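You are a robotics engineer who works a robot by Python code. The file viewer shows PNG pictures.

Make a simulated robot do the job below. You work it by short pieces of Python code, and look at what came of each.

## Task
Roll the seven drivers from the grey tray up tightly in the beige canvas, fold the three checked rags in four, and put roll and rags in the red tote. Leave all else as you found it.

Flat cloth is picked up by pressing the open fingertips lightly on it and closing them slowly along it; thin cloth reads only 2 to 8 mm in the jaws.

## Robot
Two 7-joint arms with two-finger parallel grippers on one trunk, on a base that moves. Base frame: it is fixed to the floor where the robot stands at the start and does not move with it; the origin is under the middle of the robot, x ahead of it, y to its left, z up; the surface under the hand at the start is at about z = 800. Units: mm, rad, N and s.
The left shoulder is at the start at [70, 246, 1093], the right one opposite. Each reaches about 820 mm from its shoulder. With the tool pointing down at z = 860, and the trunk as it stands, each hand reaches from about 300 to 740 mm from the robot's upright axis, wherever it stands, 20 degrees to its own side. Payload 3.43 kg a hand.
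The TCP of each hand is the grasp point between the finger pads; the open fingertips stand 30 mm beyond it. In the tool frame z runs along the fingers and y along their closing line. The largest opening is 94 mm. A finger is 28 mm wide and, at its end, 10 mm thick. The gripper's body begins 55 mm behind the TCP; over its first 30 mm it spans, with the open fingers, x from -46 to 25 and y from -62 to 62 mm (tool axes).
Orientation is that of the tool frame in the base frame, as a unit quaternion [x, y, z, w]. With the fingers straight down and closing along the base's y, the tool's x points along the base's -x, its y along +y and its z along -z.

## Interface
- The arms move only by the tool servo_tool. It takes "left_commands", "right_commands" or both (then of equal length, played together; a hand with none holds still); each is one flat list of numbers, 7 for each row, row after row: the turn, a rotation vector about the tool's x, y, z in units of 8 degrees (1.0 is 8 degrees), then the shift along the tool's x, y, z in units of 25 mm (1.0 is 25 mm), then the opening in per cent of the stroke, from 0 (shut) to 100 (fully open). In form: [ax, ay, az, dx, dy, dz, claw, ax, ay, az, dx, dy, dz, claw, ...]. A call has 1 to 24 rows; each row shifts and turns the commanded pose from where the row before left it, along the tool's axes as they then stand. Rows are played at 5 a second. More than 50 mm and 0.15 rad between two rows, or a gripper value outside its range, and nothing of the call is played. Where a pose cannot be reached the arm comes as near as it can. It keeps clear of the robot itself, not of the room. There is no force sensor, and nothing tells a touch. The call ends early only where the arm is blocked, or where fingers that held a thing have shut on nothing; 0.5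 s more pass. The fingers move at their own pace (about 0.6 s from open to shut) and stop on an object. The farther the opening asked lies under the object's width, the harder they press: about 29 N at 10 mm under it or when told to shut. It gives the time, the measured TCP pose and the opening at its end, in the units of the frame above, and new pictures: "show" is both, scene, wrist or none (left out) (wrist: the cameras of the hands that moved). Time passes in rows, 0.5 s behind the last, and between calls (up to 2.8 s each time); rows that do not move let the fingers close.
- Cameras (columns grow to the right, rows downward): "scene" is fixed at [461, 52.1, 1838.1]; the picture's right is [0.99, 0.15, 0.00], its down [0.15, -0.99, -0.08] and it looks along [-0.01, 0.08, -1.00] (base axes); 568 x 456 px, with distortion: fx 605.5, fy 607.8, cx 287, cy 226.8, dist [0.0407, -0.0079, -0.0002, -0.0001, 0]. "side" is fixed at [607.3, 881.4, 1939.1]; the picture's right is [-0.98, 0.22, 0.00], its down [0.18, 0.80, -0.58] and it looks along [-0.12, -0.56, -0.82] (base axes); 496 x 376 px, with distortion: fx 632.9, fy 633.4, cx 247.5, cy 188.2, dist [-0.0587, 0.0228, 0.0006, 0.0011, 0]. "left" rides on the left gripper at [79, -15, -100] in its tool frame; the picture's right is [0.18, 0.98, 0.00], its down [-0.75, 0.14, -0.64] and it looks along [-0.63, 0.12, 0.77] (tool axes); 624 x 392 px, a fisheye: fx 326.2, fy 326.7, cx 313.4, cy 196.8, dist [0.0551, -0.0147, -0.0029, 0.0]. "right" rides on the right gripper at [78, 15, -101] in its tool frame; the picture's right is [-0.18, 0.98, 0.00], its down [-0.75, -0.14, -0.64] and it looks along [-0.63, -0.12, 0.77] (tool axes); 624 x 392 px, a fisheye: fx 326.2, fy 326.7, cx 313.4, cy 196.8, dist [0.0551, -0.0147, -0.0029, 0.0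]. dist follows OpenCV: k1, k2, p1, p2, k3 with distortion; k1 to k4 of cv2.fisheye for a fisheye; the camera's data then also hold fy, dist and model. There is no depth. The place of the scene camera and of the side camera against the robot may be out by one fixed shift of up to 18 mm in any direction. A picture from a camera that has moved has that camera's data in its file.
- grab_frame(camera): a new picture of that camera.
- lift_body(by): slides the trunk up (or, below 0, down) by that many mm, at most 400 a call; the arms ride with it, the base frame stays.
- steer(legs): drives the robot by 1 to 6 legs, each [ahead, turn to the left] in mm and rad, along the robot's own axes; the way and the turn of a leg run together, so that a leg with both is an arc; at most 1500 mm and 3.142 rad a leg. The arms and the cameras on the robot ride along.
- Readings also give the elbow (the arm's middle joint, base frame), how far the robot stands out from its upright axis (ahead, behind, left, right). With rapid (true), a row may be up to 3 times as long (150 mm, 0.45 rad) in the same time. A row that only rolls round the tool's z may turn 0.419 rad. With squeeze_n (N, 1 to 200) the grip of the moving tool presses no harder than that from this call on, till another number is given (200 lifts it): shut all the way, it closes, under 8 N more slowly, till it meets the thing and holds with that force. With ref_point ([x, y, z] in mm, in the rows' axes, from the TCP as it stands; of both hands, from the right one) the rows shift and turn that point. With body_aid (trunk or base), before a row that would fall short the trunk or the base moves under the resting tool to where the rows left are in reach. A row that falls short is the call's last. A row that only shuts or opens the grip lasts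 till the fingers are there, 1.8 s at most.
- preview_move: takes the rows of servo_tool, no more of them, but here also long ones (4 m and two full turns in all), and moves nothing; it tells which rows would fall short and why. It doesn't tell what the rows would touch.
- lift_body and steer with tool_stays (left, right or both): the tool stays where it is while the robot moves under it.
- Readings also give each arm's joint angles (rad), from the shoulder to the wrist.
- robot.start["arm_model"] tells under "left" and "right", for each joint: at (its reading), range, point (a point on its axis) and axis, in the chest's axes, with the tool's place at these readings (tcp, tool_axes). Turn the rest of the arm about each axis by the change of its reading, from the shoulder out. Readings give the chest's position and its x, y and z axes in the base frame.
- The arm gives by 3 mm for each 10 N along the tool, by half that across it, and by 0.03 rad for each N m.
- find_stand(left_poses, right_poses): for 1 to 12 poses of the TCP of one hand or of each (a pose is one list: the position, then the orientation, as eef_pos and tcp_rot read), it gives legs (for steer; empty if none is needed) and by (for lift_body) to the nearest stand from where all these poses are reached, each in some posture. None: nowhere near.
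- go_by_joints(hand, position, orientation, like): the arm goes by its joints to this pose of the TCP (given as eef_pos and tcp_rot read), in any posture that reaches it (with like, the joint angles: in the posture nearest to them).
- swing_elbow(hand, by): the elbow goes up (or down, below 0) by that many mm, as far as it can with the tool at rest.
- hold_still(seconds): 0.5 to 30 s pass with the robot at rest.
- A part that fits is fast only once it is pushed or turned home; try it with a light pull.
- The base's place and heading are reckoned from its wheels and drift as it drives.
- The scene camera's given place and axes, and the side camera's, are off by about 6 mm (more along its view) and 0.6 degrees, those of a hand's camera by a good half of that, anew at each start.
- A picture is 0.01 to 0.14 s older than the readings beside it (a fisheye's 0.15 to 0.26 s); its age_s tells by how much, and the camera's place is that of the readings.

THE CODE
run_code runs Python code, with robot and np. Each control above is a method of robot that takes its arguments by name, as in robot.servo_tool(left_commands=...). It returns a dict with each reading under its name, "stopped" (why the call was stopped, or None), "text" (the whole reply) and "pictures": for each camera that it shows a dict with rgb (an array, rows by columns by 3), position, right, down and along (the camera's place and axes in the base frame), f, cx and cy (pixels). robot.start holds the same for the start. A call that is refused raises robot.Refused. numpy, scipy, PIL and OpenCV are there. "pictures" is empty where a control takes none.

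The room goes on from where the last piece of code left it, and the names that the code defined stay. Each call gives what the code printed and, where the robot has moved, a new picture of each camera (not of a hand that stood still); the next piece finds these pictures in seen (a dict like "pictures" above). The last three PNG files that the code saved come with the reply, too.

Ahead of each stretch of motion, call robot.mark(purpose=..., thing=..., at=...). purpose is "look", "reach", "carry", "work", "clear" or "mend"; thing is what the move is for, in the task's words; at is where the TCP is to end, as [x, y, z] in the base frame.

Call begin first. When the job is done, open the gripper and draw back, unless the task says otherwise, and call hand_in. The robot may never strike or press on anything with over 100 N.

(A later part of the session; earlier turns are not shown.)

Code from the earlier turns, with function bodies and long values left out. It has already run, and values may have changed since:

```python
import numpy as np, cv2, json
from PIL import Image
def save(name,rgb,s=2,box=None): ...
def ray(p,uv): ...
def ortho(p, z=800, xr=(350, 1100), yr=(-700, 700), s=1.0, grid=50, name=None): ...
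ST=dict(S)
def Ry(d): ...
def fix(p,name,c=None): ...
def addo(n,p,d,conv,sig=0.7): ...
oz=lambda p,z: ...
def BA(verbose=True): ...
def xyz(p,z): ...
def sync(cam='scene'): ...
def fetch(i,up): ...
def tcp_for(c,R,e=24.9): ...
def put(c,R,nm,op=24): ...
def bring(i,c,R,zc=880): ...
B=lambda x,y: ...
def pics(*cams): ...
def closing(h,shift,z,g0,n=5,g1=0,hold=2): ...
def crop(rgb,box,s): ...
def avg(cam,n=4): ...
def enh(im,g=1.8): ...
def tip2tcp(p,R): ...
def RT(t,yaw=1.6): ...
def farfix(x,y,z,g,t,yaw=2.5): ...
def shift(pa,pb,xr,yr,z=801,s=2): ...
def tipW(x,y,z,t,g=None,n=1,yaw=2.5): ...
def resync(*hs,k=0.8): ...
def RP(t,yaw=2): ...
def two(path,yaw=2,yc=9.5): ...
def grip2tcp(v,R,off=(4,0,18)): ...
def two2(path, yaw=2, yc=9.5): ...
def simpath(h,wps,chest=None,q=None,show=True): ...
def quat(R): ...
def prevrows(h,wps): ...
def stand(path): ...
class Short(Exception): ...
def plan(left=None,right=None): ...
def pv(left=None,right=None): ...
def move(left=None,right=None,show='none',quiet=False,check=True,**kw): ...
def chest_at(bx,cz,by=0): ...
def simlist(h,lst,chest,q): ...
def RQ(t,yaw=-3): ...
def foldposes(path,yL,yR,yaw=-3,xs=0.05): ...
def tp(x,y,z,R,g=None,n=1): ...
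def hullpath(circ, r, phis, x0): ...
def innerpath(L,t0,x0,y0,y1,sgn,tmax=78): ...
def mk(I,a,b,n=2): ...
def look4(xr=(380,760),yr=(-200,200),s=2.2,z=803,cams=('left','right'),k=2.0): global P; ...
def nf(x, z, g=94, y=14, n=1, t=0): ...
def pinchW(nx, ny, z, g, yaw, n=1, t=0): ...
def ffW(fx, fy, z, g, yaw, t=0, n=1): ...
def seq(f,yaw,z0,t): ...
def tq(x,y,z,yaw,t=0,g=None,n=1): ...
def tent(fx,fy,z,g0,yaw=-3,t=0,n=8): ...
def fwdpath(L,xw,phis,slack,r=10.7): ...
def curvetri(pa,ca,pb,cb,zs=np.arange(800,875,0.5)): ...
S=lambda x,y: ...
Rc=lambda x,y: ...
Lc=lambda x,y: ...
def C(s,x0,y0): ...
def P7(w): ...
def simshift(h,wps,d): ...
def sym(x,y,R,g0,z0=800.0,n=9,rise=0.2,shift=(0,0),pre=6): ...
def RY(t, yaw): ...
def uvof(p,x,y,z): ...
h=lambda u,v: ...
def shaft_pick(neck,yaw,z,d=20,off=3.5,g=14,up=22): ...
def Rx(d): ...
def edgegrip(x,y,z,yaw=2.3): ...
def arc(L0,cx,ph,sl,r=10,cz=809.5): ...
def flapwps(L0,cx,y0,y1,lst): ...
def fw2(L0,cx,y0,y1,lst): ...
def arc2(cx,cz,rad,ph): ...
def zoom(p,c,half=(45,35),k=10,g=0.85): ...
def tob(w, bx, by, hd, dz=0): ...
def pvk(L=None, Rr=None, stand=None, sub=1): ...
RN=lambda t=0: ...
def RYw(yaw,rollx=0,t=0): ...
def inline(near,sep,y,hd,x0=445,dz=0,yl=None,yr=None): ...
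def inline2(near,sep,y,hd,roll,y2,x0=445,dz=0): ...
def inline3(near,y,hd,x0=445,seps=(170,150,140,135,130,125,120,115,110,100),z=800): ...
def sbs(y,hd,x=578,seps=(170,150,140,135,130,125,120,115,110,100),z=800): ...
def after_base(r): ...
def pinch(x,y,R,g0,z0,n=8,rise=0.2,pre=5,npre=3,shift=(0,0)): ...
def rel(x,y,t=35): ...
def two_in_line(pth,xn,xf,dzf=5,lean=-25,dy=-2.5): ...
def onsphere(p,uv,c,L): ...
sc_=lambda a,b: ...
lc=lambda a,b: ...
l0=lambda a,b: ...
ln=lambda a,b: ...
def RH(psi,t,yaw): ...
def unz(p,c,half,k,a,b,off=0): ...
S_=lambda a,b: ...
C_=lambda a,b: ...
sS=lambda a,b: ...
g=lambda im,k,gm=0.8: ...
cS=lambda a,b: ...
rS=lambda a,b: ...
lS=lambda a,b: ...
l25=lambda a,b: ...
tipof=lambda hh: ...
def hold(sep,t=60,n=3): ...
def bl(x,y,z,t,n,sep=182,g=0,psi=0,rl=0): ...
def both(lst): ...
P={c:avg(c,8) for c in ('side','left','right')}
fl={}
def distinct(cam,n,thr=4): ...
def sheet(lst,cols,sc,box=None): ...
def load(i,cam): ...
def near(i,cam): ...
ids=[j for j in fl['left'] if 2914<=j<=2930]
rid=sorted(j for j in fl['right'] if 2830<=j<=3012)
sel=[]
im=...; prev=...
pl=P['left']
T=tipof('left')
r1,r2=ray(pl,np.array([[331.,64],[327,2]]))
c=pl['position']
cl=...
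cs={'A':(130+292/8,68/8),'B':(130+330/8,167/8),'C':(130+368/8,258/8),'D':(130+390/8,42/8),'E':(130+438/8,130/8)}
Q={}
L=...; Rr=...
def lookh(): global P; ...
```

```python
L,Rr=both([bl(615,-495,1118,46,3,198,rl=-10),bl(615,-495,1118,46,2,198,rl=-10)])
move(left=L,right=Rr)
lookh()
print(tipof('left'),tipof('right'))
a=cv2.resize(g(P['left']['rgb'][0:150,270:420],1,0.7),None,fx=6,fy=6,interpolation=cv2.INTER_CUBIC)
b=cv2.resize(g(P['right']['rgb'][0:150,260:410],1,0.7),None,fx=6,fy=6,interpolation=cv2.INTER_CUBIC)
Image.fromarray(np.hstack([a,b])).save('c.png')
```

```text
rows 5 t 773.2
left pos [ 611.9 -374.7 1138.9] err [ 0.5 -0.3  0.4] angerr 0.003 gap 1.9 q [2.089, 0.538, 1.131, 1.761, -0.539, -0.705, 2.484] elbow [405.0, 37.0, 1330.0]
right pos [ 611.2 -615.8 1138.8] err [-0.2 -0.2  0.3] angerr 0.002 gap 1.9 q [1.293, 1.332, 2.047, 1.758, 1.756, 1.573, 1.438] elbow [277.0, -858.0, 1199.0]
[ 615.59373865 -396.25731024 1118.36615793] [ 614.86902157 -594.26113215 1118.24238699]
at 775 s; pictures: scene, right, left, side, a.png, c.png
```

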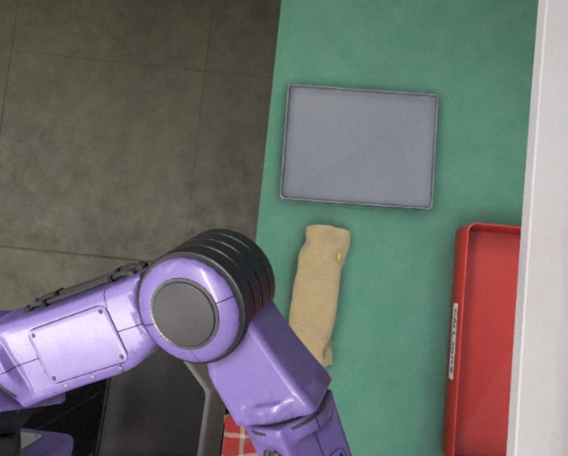

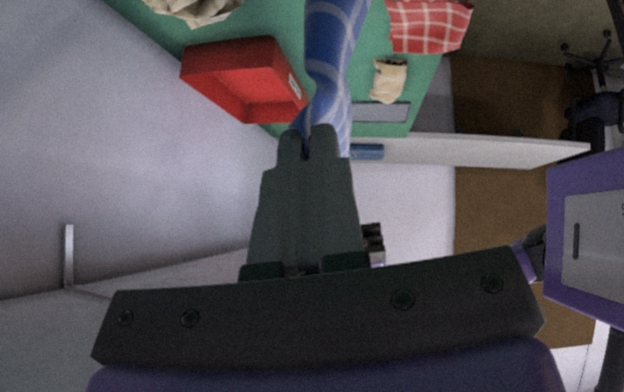

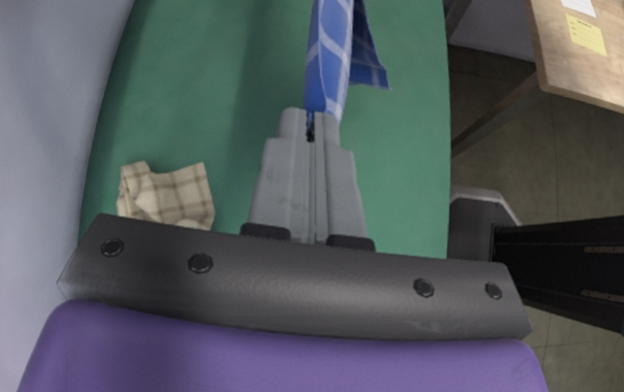

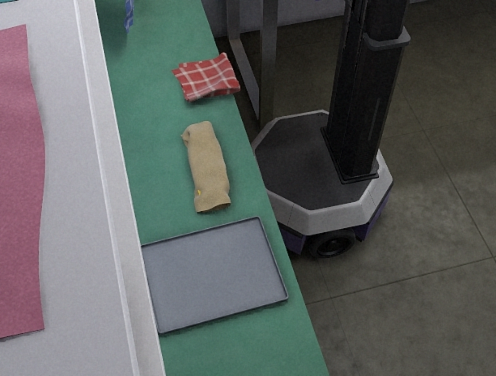

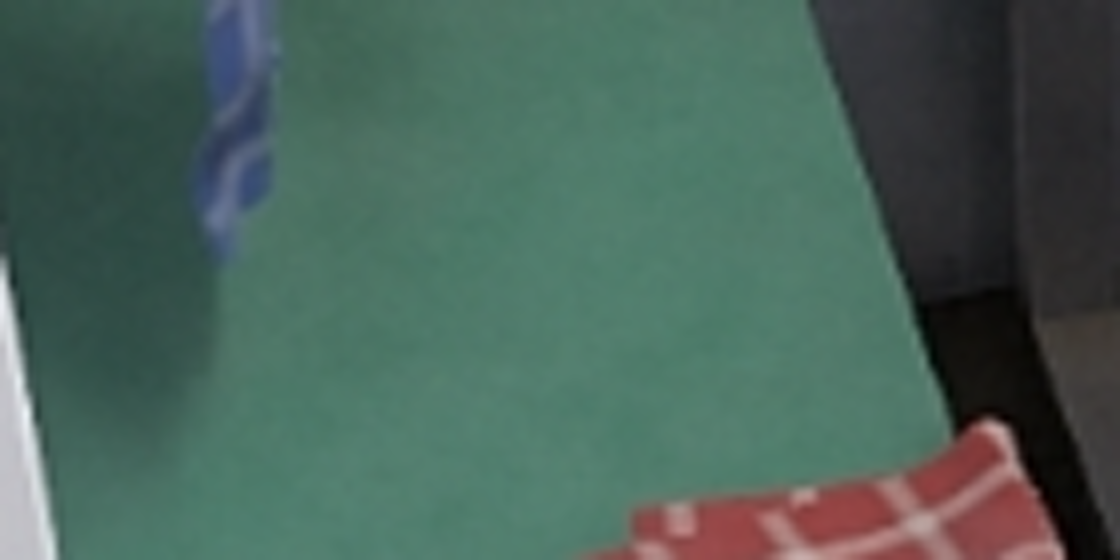

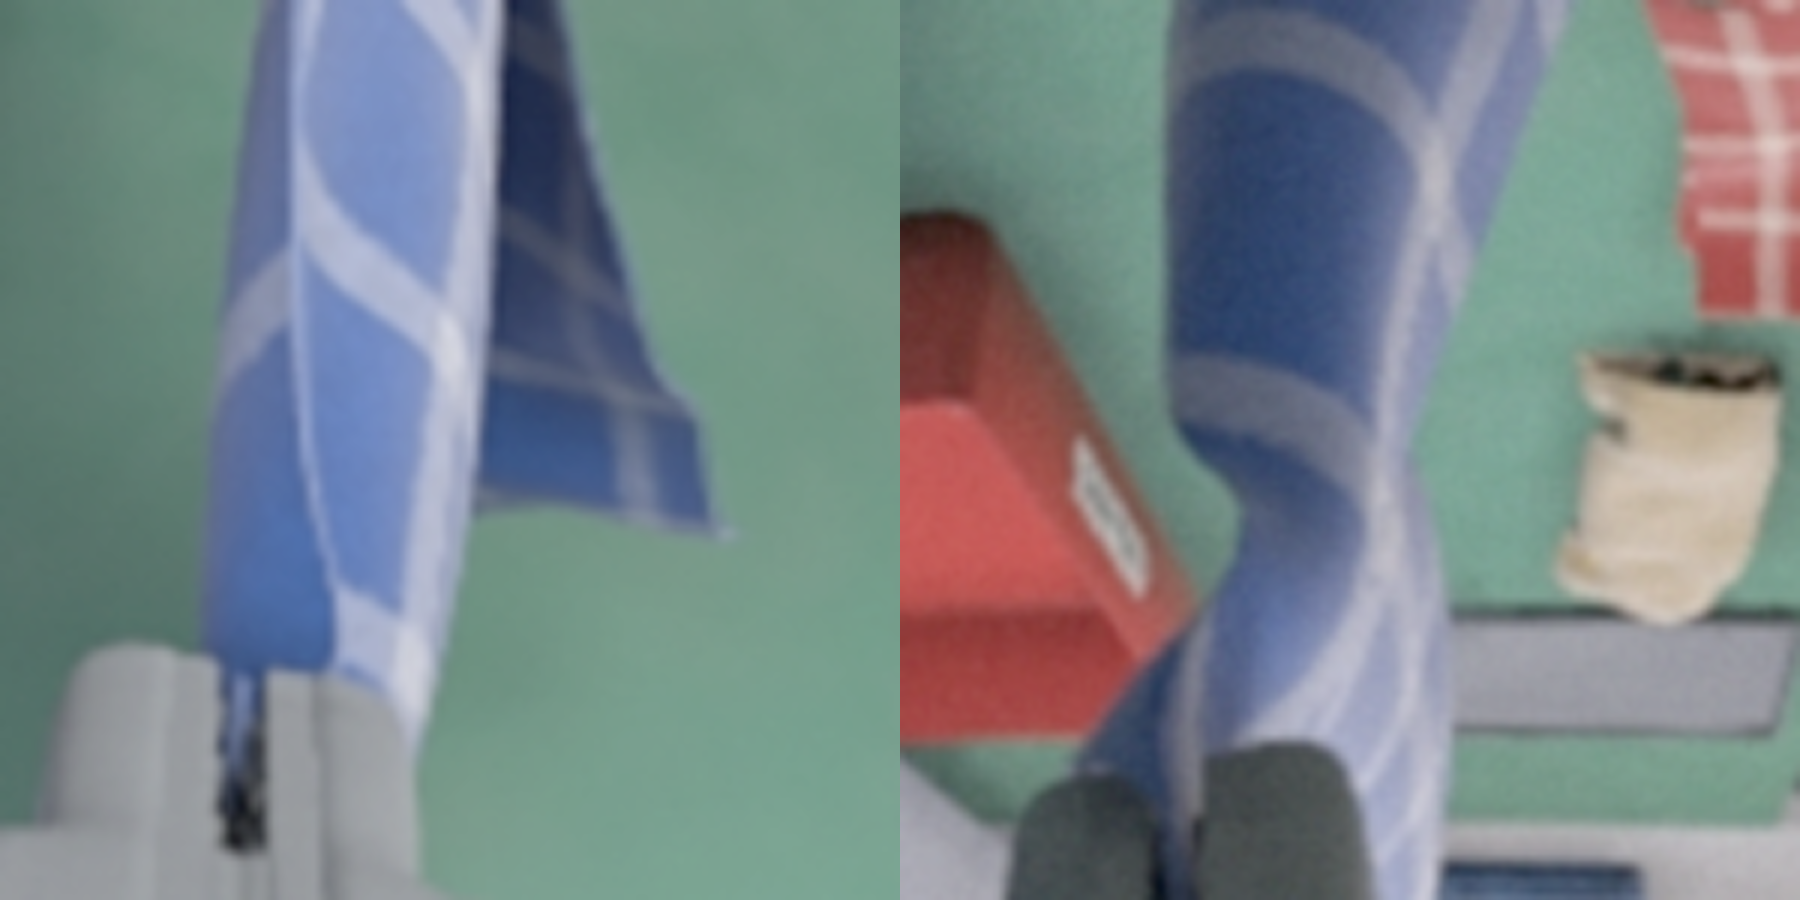

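```python
L,Rr=both([bl(560,-505,1122,46,3,194,rl=-7),bl(470,-518,1122,47,4,190,rl=-2),bl(400,-525,1115,48,4,188,rl=0)])
qL=simpath('left',L);qR=simpath('right',Rr);print(pv(L,Rr))
ch=(np.array(ST['chest position'])-[0,0,90],np.array(ST['chest axes']).T)
L2,R2=both([bl(400,-525,1025,48,1,188),bl(450,-525,975,47,4,188),bl(540,-525,905,46,4,188,rl=-3),bl(640,-525,848,45,4,188,rl=-6),bl(725,-525,816,44,4,188,rl=-8)])
for hh,ws,q in(('left',L2,qL),('right',R2,qR)):
    for x in simlist(hh,[(w['p'],w['R']) for w in ws],ch,q):print(hh,x)
```

```text
left [ 557. -386. 1143.] err 0.0 0.000 [ 2.19  0.55  1.1   1.93 -0.56 -0.63  2.6 ] elbow [ 391.   41. 1351.] wrist [ 541. -250. 1274.]
left [ 469. -401. 1142.] err 0.0 0.000 [ 2.33  0.56  1.06  2.18 -0.58 -0.48  2.76] elbow [ 369.   41. 1380.] wrist [ 465. -262. 1272.]
left [ 400. -409. 1135.] err 0.0 0.000 [ 2.48  0.51  1.03  2.38 -0.6  -0.27  2.84] elbow [ 347.   29. 1411.] wrist [ 400. -268. 1262.]
right [ 557. -624. 1143.] err 0.0 0.000 [1.27 1.5  2.06 1.92 1.84 1.58 1.46] elbow [ 231. -871. 1211.] wrist [ 541. -760. 1274.]
right [ 469. -635. 1142.] err 0.0 0.000 [1.26 1.81 2.03 2.16 2.01 1.59 1.41] elbow [ 146. -873. 1237.] wrist [ 465. -774. 1272.]
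right [ 400. -641. 1135.] err 0.0 0.000 [1.29 2.09 1.96 2.34 2.1  1.62 1.29] elbow [  71. -851. 1255.] wrist [ 400. -782. 1262.]
every row is in reach
left (np.float64(0.0), np.float64(0.0), [2.48, 0.51, 1.03, 2.38, -0.6, -0.27, 2.84], [347.0, 29.0, 1321.0], [400.0, -268.0, 1172.0])
left (np.float64(0.0), np.float64(0.0), [2.28, 0.47, 0.97, 2.23, -0.7, -0.28, 2.75], [387.0, 19.0, 1284.0], [450.0, -270.0, 1125.0])
left (np.float64(0.0), np.float64(0.0), [1.97, 0.42, 0.98, 1.93, -0.77, -0.36, 2.56], [431.0, 8.0, 1212.0], [532.0, -273.0, 1058.0])
left (np.float64(0.0), np.float64(0.0), [1.65, 0.34, 1.13, 1.48, -0.7, -0.56, 2.32], [454.0, -16.0, 1132.0], [624.0, -275.0, 1003.0])
left (np.float64(0.0), np.float64(0.0), [1.45, 0.16, 1.27, 0.96, -0.58, -0.81, 2.11], [460.0, -72.0, 1078.0], [703.0, -278.0, 973.0])
right (np.float64(0.0), np.float64(0.0), [1.29, 2.09, 1.96, 2.34, 2.1, 1.62, 1.29], [71.0, -851.0, 1165.0], [400.0, -782.0, 1172.0])
right (np.float64(0.0), np.float64(0.0), [1.21, 1.89, 1.89, 2.22, 2.02, 1.48, 1.32], [128.0, -869.0, 1152.0], [450.0, -780.0, 1125.0])
right (np.float64(0.0), np.float64(0.0), [1.13, 1.56, 1.83, 1.93, 1.92, 1.35, 1.3], [215.0, -873.0, 1114.0], [532.0, -777.0, 1058.0])
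right (np.float64(0.0), np.float64(0.0), [1.13, 1.21, 1.8, 1.5, 1.84, 1.35, 1.19], [302.0, -844.0, 1072.0], [624.0, -774.0, 1003.0])
right (np.float64(0.0), np.float64(0.0), [1.18, 0.88, 1.78, 1.01, 1.79, 1.45, 1.0], [376.0, -786.0, 1048.0], [703.0, -772.0, 973.0])
at 775 s; pictures: scene, side
```

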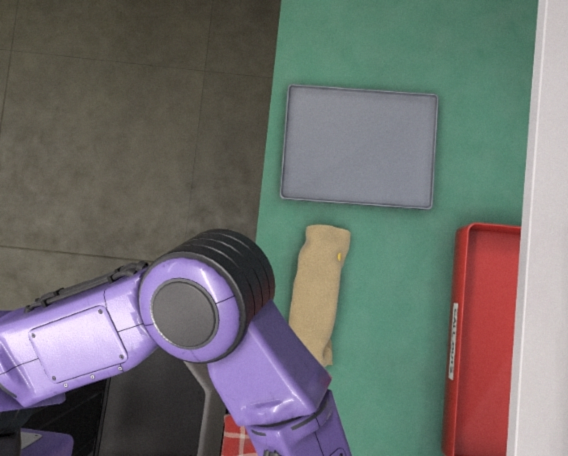

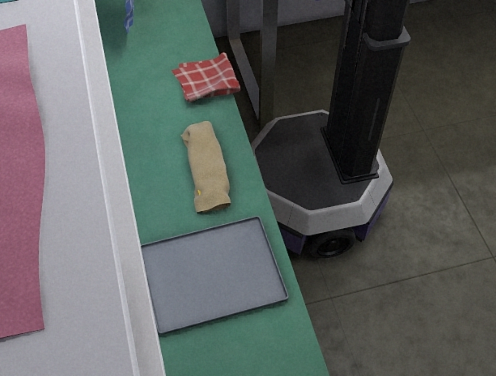

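```python
robot.mark(purpose='work',thing='blue checked rag',at=[400,-409,1045])
move(left=L,right=Rr)
r=robot.lift_body(by=-90);after_base(r);print(r['stopped'],ST['chest position'],tipof('left'),tipof('right'))
P={c:avg(c,3) for c in ('side','left','right')}
save('a.png',P['side']['rgb'],8,(150,0,270,70))
Image.fromarray(np.vstack([g(P['left']['rgb'][:230],1,0.8),g(P['right']['rgb'][:230],1,0.8)])).resize((1248,920),Image.BICUBIC).save('c.png')
```

```text
rows 11 t 777.7
left pos [ 400.4 -407.6 1134.8] err [ 0.4  1.1 -0.3] angerr 0.007 gap 1.9 q [2.529, 0.482, 0.991, 2.374, -0.387, -0.253, 2.644] elbow [339.0, 23.0, 1421.0]
right pos [ 399.4 -641.4 1134.6] err [-0.6 -0.1 -0.5] angerr 0.004 gap 1.9 q [1.285, 2.093, 1.962, 2.344, 2.098, 1.621, 1.281] elbow [70.0, -850.0, 1256.0]
None [106.0, -339.0, 1121.3] [ 399.94486351 -429.86208702 1025.59091215] [ 399.70804723 -619.61105473 1024.93164842]
at 782 s; pictures: scene, right, left, side, a.png, c.png
```

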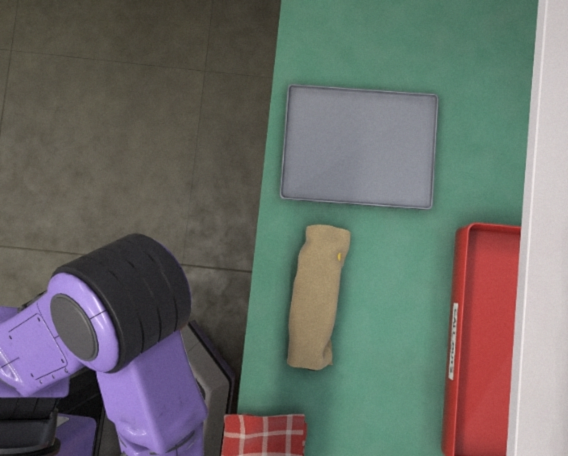

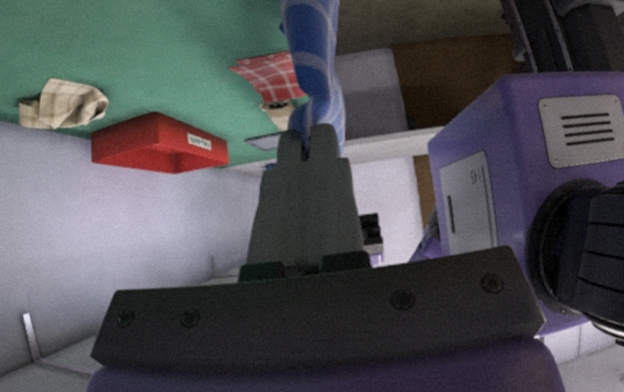

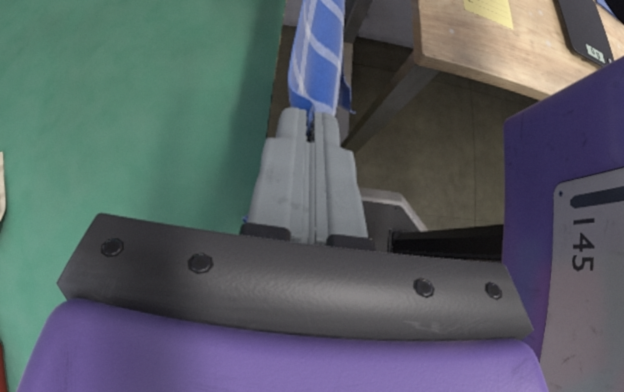

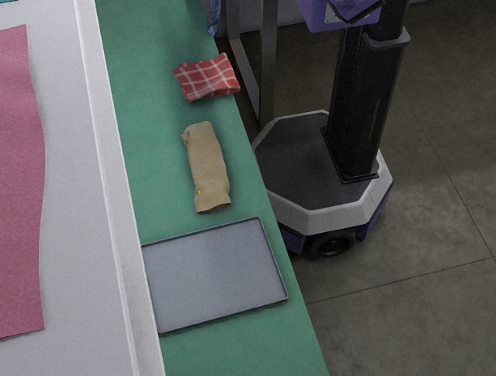

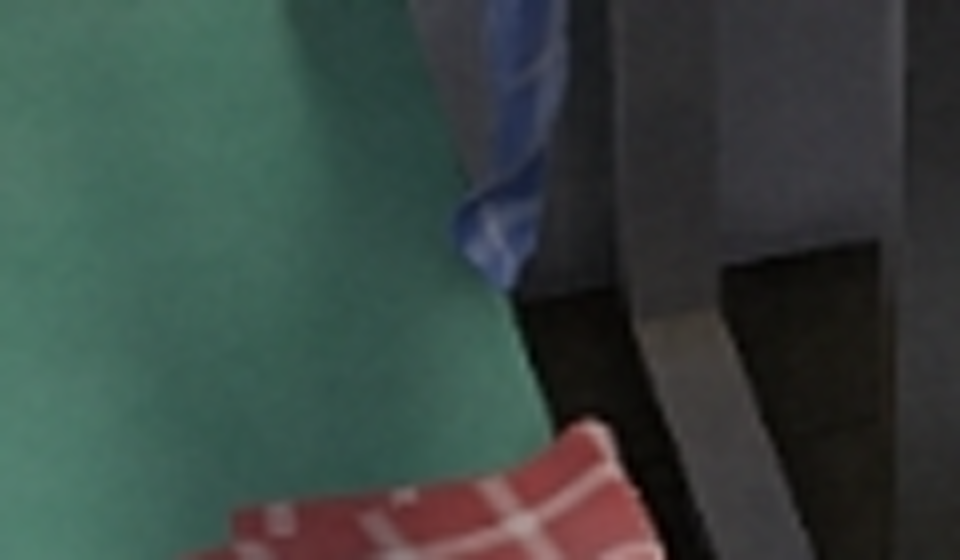

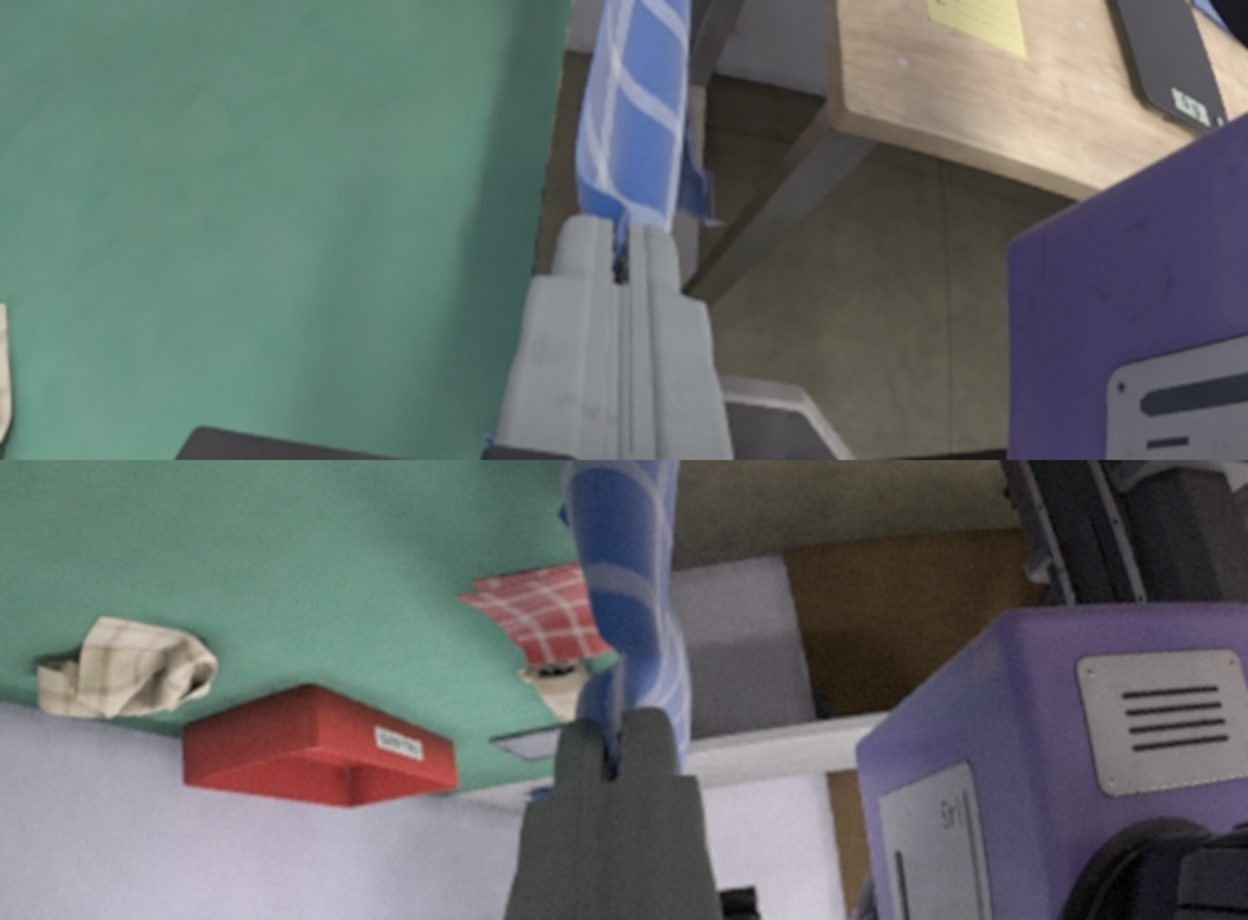

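```python
L,Rr=both([bl(362,-527,1018,48,3,190,rl=14),bl(368,-527,995,48,2,190,rl=13),bl(368,-527,995,48,1,190,rl=13)])
move(left=L,right=Rr)
P={c:avg(c,3) for c in ('side','left','right')}
save('a.png',P['side']['rgb'],8,(170,0,290,70))
Image.fromarray(np.vstack([g(P['left']['rgb'][:230],1,0.8),g(P['right']['rgb'][:230],1,0.8)])).resize((1248,920),Image.BICUBIC).save('c.png')
```

```text
rows 6 t 783.4
left pos [ 372.5 -410.  1013.8] err [-0.  -0.3 -0.8] angerr 0.005 gap 1.9 q [2.388, 0.469, 0.997, 2.384, -0.227, -0.262, 2.559] elbow [367.9, 20.0, 1307.0]
right pos [ 372.1 -644.6 1013.9] err [-0.4 -0.3 -0.7] angerr 0.006 gap 1.9 q [1.201, 2.098, 1.902, 2.344, 2.051, 1.717, 1.312] elbow [73.0, -850.0, 1174.0]
at 785 s; pictures: scene, right, left, side, a.png, c.png
```

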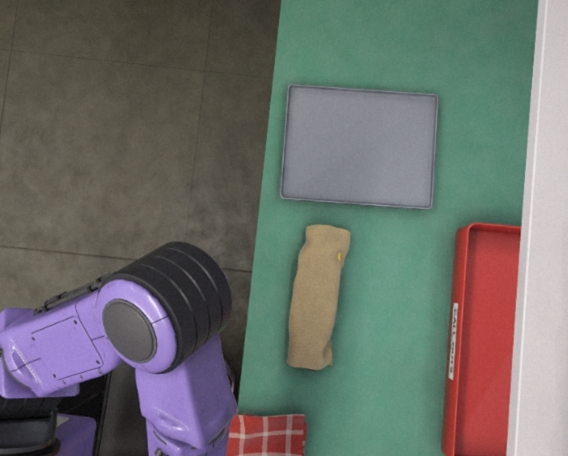

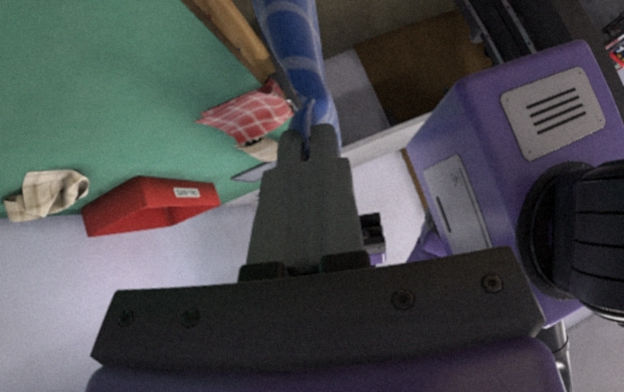

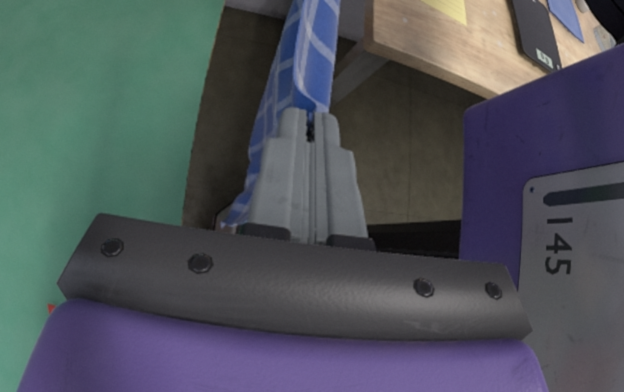

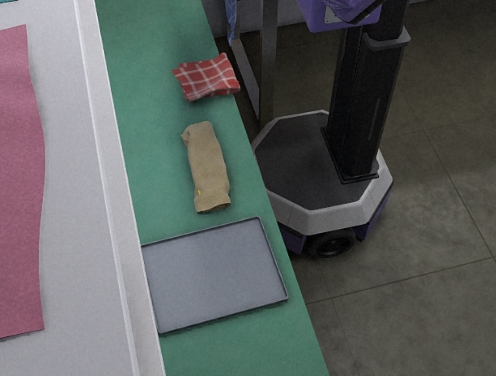

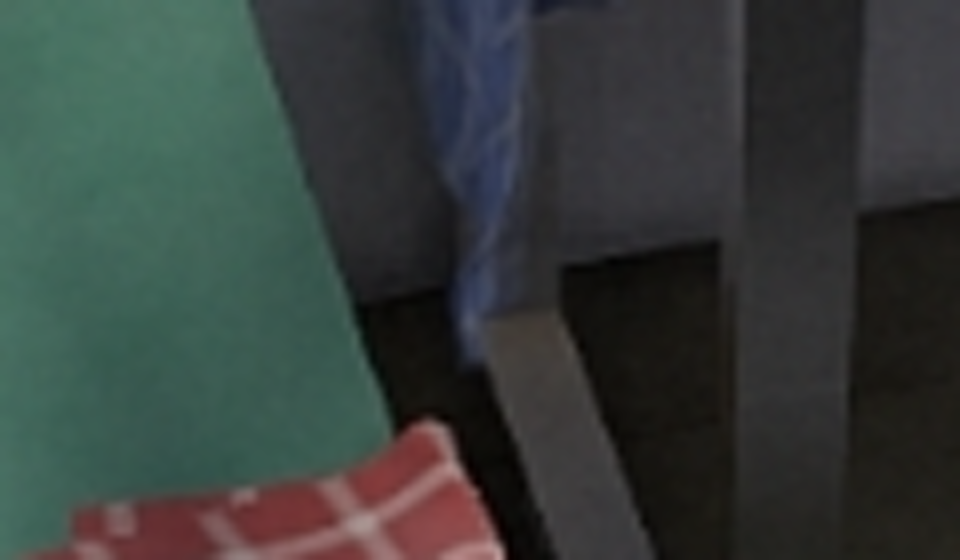

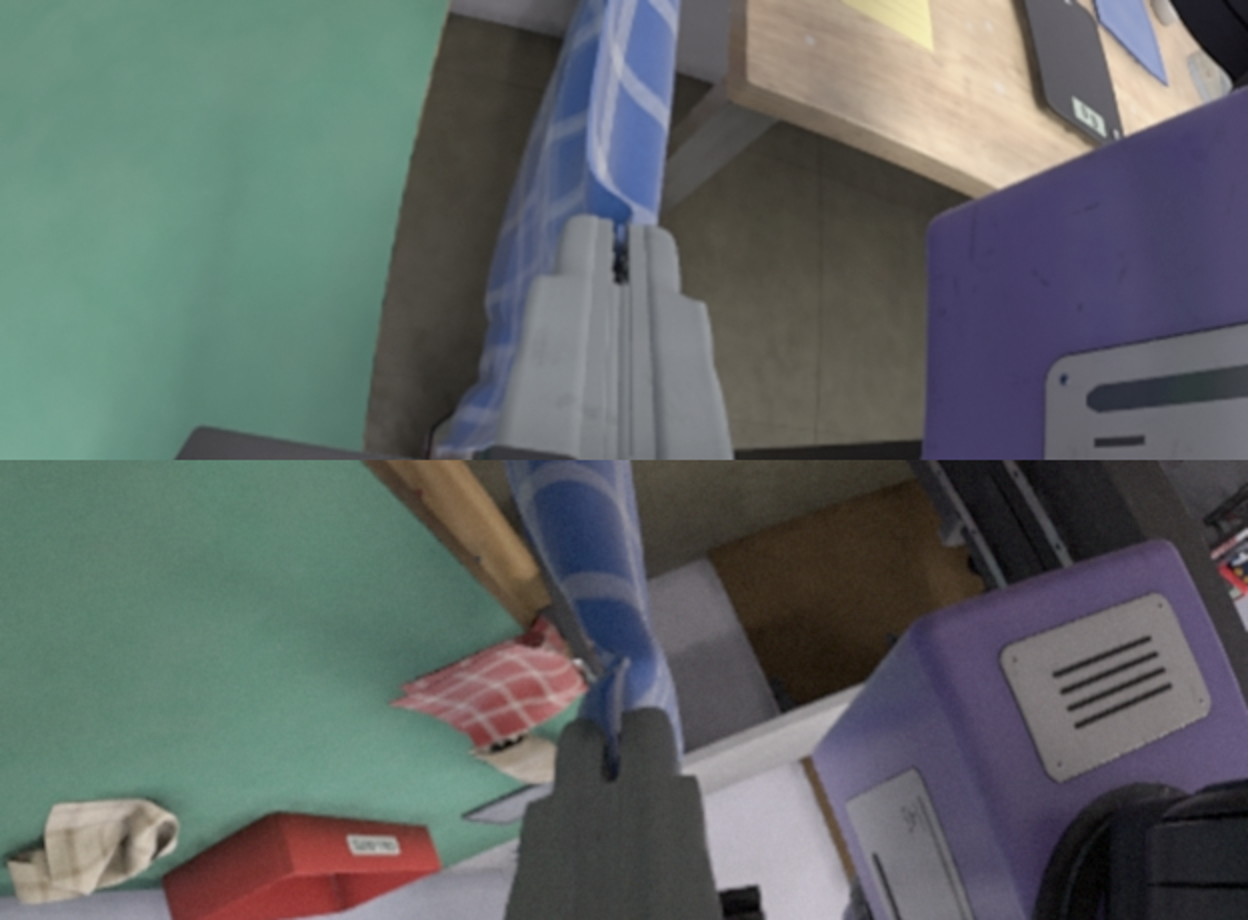

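```python
robot.mark(purpose='work',thing='blue checked rag',at=[700,-410,845])
L,Rr=both([bl(420,-527,965,48,3,192,rl=8),bl(490,-527,920,47,4,193,rl=5),bl(570,-527,875,46,4,194,rl=2),bl(650,-527,840,45,4,195,rl=0),bl(700,-527,826,44,3,195,rl=0)])
move(left=L,right=Rr)
P={c:avg(c,3) for c in ('side','left','right')}
Image.fromarray(np.hstack([ortho(P['left'],803,(390,790),(-720,-320),1.8,grid=50),g(ortho(P['right'],803,(390,790),(-720,-320),1.8,grid=50),1,0.8)])).save('c.png')
save('a.png',P['side']['rgb'],8,(100,0,240,70))
```

```text
rows 18 t 789.5
left pos [ 700.2 -408.3  847.8] err [0.2 0.4 0.2] angerr 0.010 gap 1.9 q [1.58, 0.138, 1.068, 1.009, -0.229, -0.852, 2.073] elbow [463.0, -74.0, 1110.0]
right pos [ 699.  -646.2  846.6] err [-1.  -0.9 -1. ] angerr 0.004 gap 1.9 q [1.196, 0.906, 1.773, 1.035, 1.73, 1.6, 1.052] elbow [372.0, -792.0, 1054.0]
at 790 s; pictures: scene, right, left, side, c.png, a.png
```

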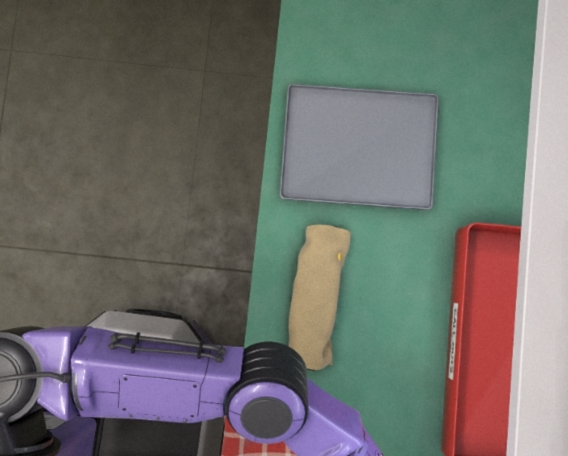

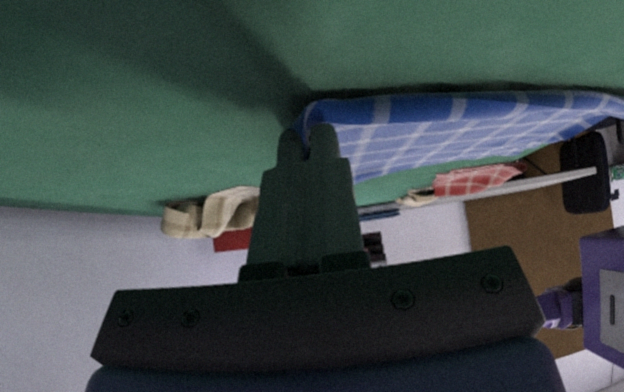

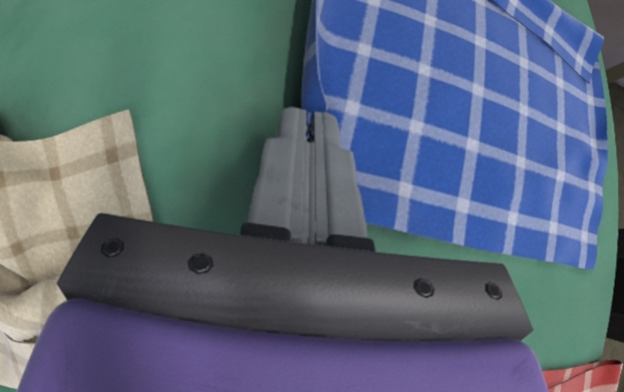

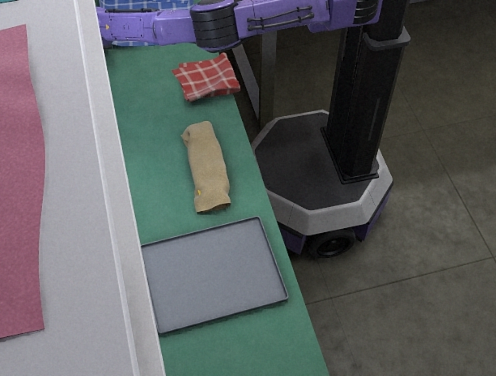

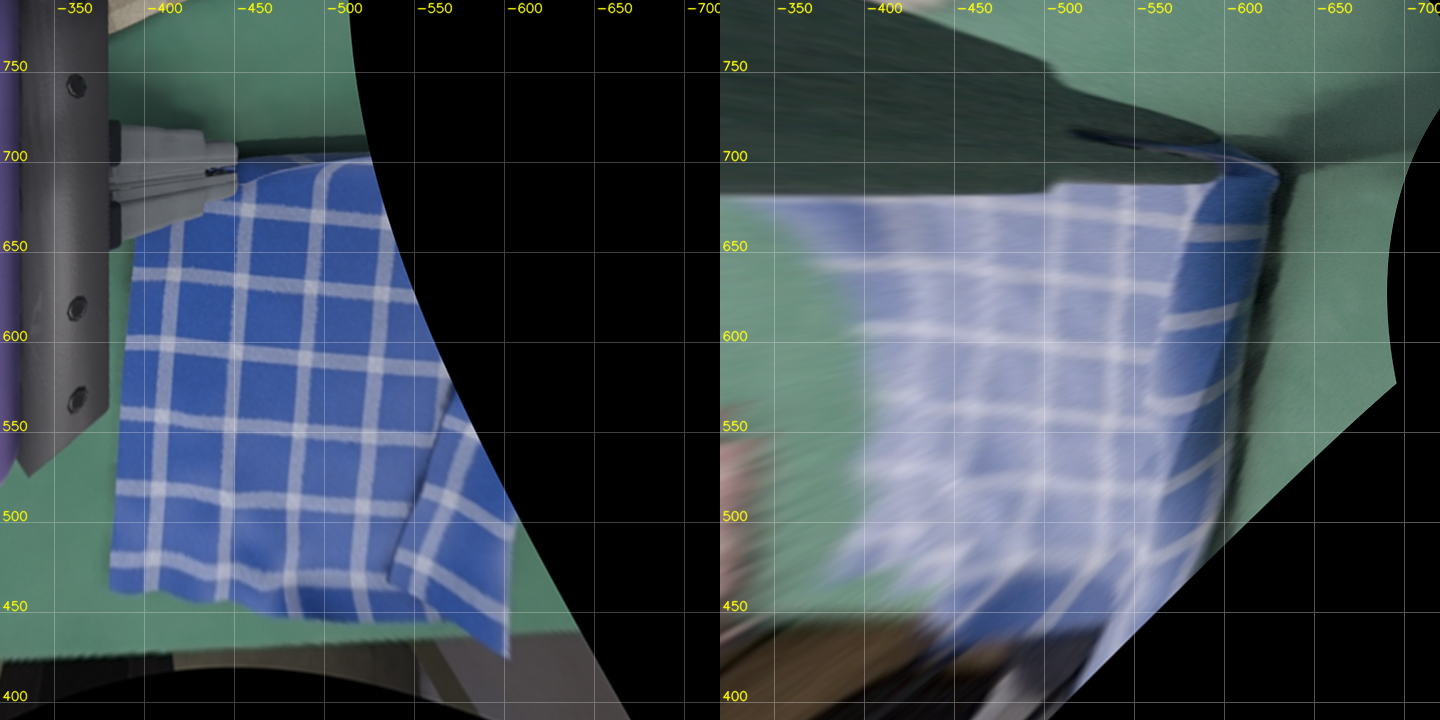

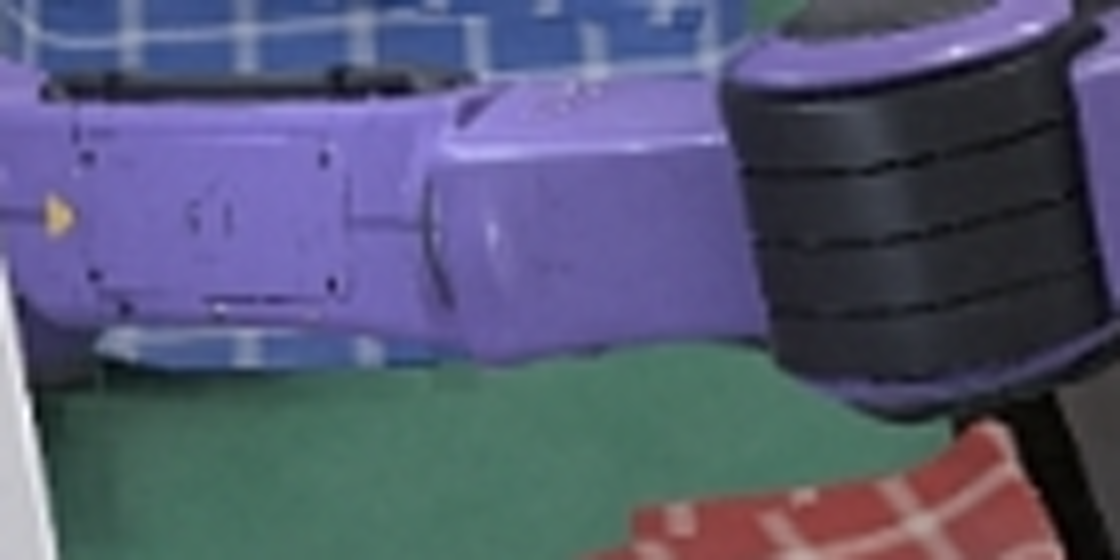

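```python
robot.mark(purpose='clear',thing='blue checked rag',at=[560,-400,960])
L,Rr=both([bl(704,-527,813,44,2,196,g=0,rl=2),bl(712,-527,813,44,2,198,g=20,rl=2),bl(722,-527,814,44,2,204,g=42,rl=0),bl(724,-527,835,44,2,250,g=50,rl=-3),bl(705,-527,875,38,3,300,g=50,rl=-6)])
# hands come upright, closing along x, cameras toward the middle/outside as they stand
L+=[tp(640,-372,915,RH(-90,22,0),50,4),tp(585,-385,935,RH(-90,5,0),50,4)]
Rr+=[tp(640,-690,915,RH(90,22,180),50,4),tp(560,-660,935,RH(90,5,180),50,4)]
q=simpath('left',L);q=simpath('right',Rr)
move(left=L,right=Rr);resync('left','right',k=1)
def lookB(xr=(400,780),yr=(-720,-330),s=2.0,z=803,n=3):
    global P
    P={c:avg(c,n) for c in ('side','left','right')}
    Image.fromarray(np.hstack([ortho(P['left'],z,xr,yr,s,grid=50),g(ortho(P['right'],z,xr,yr,s,grid=50),1,0.85)])).save('c.png')
lookB()
```

```text
left [ 705. -408.  835.] err 0.0 0.000 [ 1.53  0.1   1.08  0.91 -0.2  -0.92  2.08] elbow [ 463.  -87. 1097.] wrist [ 710. -276.  971.]
left [ 713. -407.  835.] err 0.0 0.000 [ 1.52  0.07  1.09  0.84 -0.18 -0.97  2.08] elbow [ 462.  -94. 1092.] wrist [ 718. -275.  971.]
left [ 722. -404.  836.] err 0.2 0.000 [ 1.51  0.07  1.09  0.81 -0.19 -0.96  2.05] elbow [ 462.  -96. 1091.] wrist [ 722. -272.  972.]
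left [ 723. -381.  857.] err 0.0 0.000 [ 1.58  0.17  1.08  0.97 -0.23 -0.89  2.02] elbow [ 462.  -64. 1112.] wrist [ 716. -249.  993.]
left [ 703. -359.  899.] err 0.0 0.000 [ 1.81  0.27  0.96  1.25 -0.33 -0.79  2.16] elbow [ 454.  -35. 1173.] wrist [ 687. -242. 1047.]
left [ 640. -361.  943.] err 0.0 0.000 [ 2.12  0.16  0.82  1.45 -0.29 -0.96  2.53] elbow [ 430.  -65. 1255.] wrist [ 640. -290. 1119.]
left [ 585. -382.  965.] err 0.0 0.000 [ 2.32 -0.07  0.79  1.51 -0.23 -1.14  2.81] elbow [ 398. -130. 1302.] wrist [ 585. -366. 1154.]
right [ 705. -646.  835.] err 0.0 0.000 [1.2  0.84 1.76 0.93 1.72 1.64 1.01] elbow [ 383. -779. 1049.] wrist [ 709. -778.  971.]
right [ 713. -647.  835.] err 0.0 0.000 [1.21 0.8  1.75 0.86 1.72 1.67 0.98] elbow [ 391. -770. 1049.] wrist [ 717. -779.  971.]
right [ 722. -650.  836.] err 0.3 0.000 [1.22 0.78 1.75 0.82 1.72 1.66 0.94] elbow [ 395. -765. 1049.] wrist [ 722. -782.  972.]
right [ 723. -673.  857.] err 0.2 0.000 [1.24 0.84 1.77 0.84 1.72 1.67 0.9 ] elbow [ 387. -778. 1058.] wrist [ 715. -805.  993.]
right [ 703. -695.  899.] err 0.0 0.000 [1.31 1.02 1.76 1.11 1.65 1.62 1.04] elbow [ 353. -814. 1081.] wrist [ 687. -812. 1047.]
right [ 640. -701.  943.] err 0.0 0.000 [1.48 1.21 1.68 1.5  1.35 1.78 1.3 ] elbow [ 312. -843. 1113.] wrist [ 640. -772. 1119.]
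right [ 560. -663.  965.] err 0.0 0.000 [1.59 1.34 1.64 1.98 1.04 1.95 1.59] elbow [ 278. -858. 1126.] wrist [ 560. -679. 1154.]
rows 19 t 794.4
left pos [ 585.7 -381.4  964.7] err [ 0.7  1.  -0.2] angerr 0.007 gap 50.1 q [2.363, -0.106, 0.74, 1.515, -0.157, -1.103, 2.747] elbow [390.0, -140.0, 1310.0]
right pos [ 559.5 -663.5  964.1] err [-0.5 -0.9 -0.8] angerr 0.007 gap 49.6 q [1.62, 1.346, 1.611, 1.984, 1.049, 1.943, 1.602] elbow [276.0, -859.0, 1127.0]
at 794 s; pictures: scene, right, left, side, c.png
```

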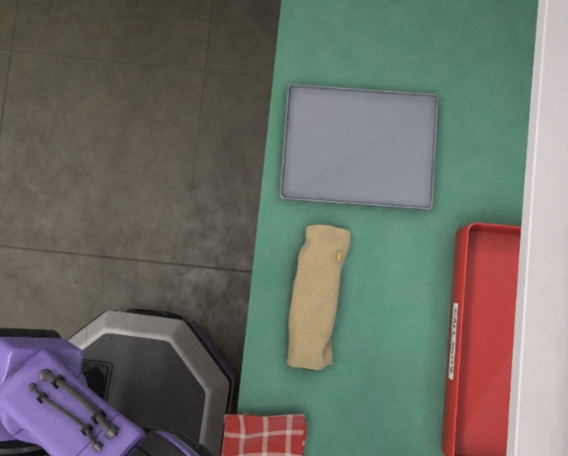

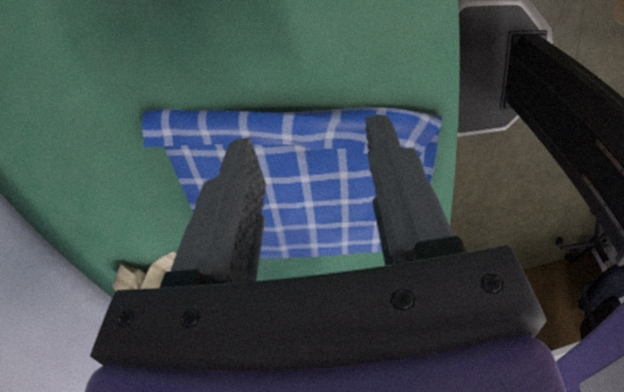

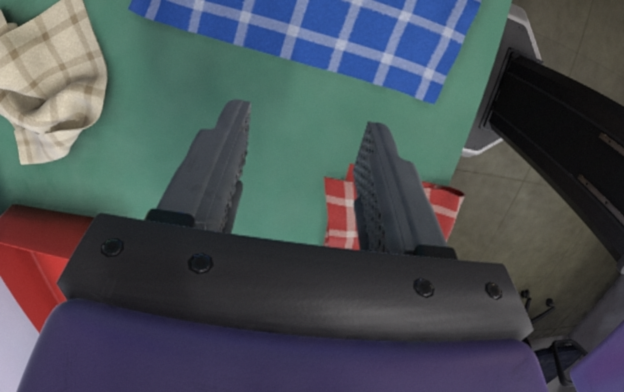

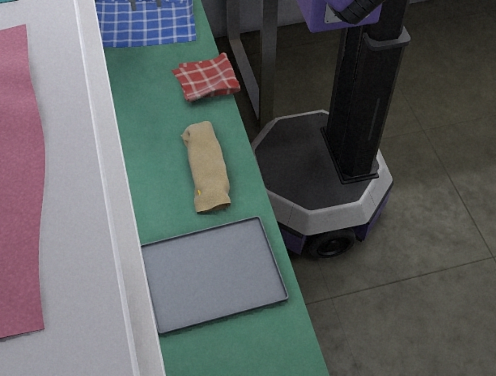

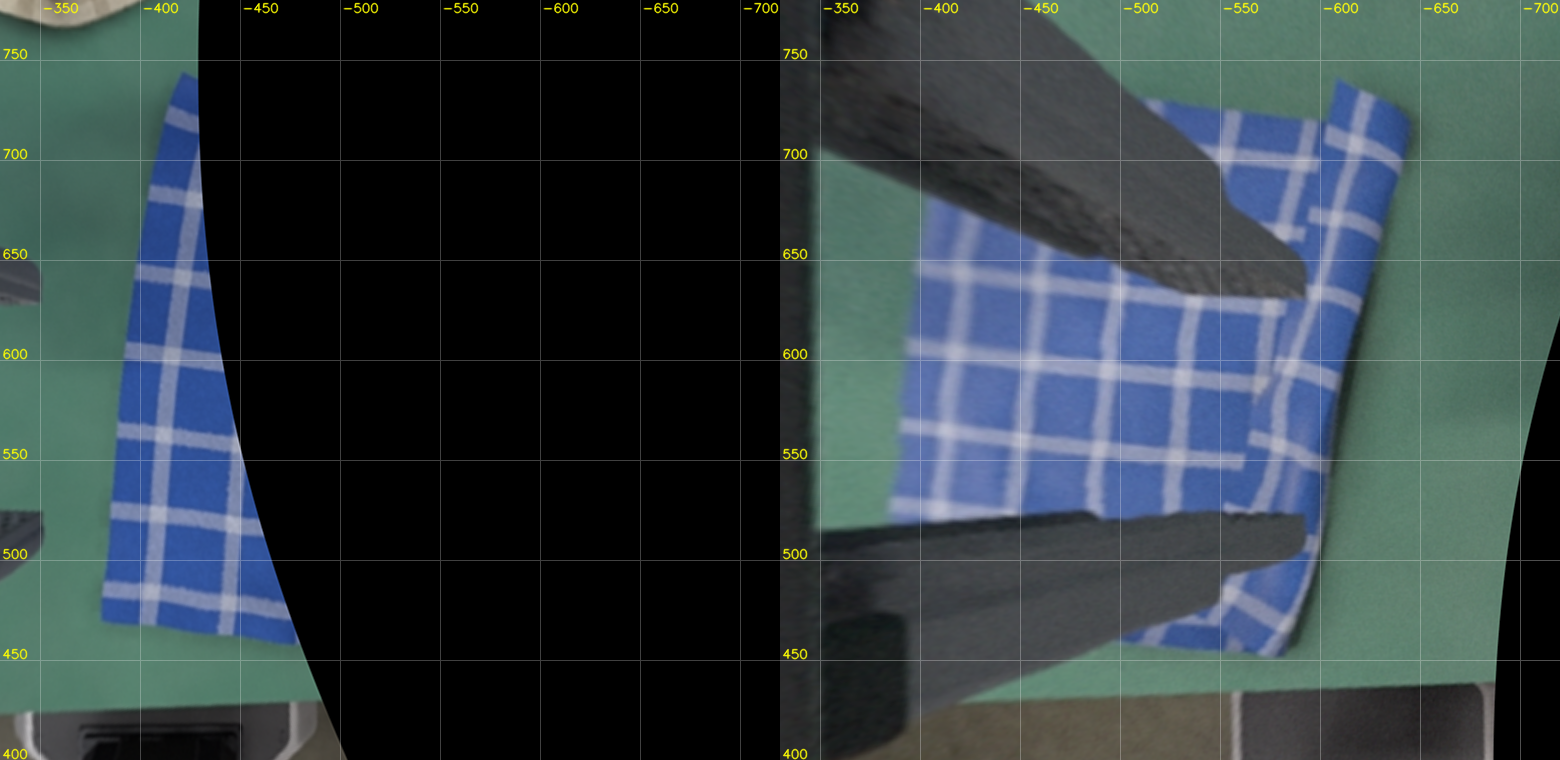

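```python
print(np.round(RT(0,0),2),np.round(RH(-90,0,0),2),np.round(RH(90,0,180),2),sep='\n')
yawB=-6.5
RB=RT(0,yawB)
L=[tp(600,-400,870,RB,48,3),tp(605,-406,822,RB,46,3)]+pinch(605,-406,RB,46,799.3,n=8,rise=0.2,pre=5,npre=2)
Rr=[tp(556,-620,915,RB,70,4),tp(556,-560,870,RB,90,4),tp(556,-543,830,RB,94,4),tp(556,-541,818,RB,94,3)]
print(pv(L,Rr));q=simpath('left',L[:2]);q=simpath('right',Rr)
```

```text
[[-0.  1.  0.]
 [ 1.  0.  0.]
 [ 0.  0. -1.]]
[[ 0. -1.  0.]
 [-1. -0.  0.]
 [ 0.  0. -1.]]
[[ 0. -1.  0.]
 [-1. -0.  0.]
 [ 0.  0. -1.]]
left hand would fall short: row 3, 4, 5, 6, 7, 8, 9, 10, 11, 12, 13, 14, 15, 16, 17, 18, 19, 20, 21, 22, 23, 24 (row 3: the arm would meet the robot's body; short by 2.0 mm and 0.087 rad; another posture of the arm reaches the last pose; with body_aid the robot looks for a place from which the rows are in reach)
left [ 600. -400.  900.] err 0.0 0.000 [ 2.13 -0.19  0.77  1.34  2.16  1.17  2.12] elbow [ 423. -165. 1252.] wrist [ 600. -400. 1090.]
left [ 605. -406.  852.] err 0.0 0.000 [ 2.01 -0.24  0.73  1.26  2.14  1.11  2.15] elbow [ 434. -178. 1219.] wrist [ 605. -406. 1042.]
right [ 556. -620.  945.] err 0.0 0.000 [ 1.78  1.22  1.38  2.04  1.04  1.87 -1.23] elbow [ 307. -845. 1142.] wrist [ 556. -620. 1135.]
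right [ 556. -560.  900.] err 0.0 0.000 [ 1.67  1.06  1.37  2.04  1.02  1.74 -1.  ] elbow [ 349. -821. 1131.] wrist [ 556. -560. 1090.]
right [ 556. -543.  860.] err 0.0 0.000 [ 1.58  1.    1.35  2.01  0.99  1.65 -0.92] elbow [ 363. -810. 1116.] wrist [ 556. -543. 1050.]
right [ 556. -541.  848.] err 0.2 0.000 [ 1.55  0.99  1.35  2.    0.98  1.62 -0.9 ] elbow [ 366. -808. 1112.] wrist [ 556. -541. 1038.]
at 794 s; pictures: scene, side
```

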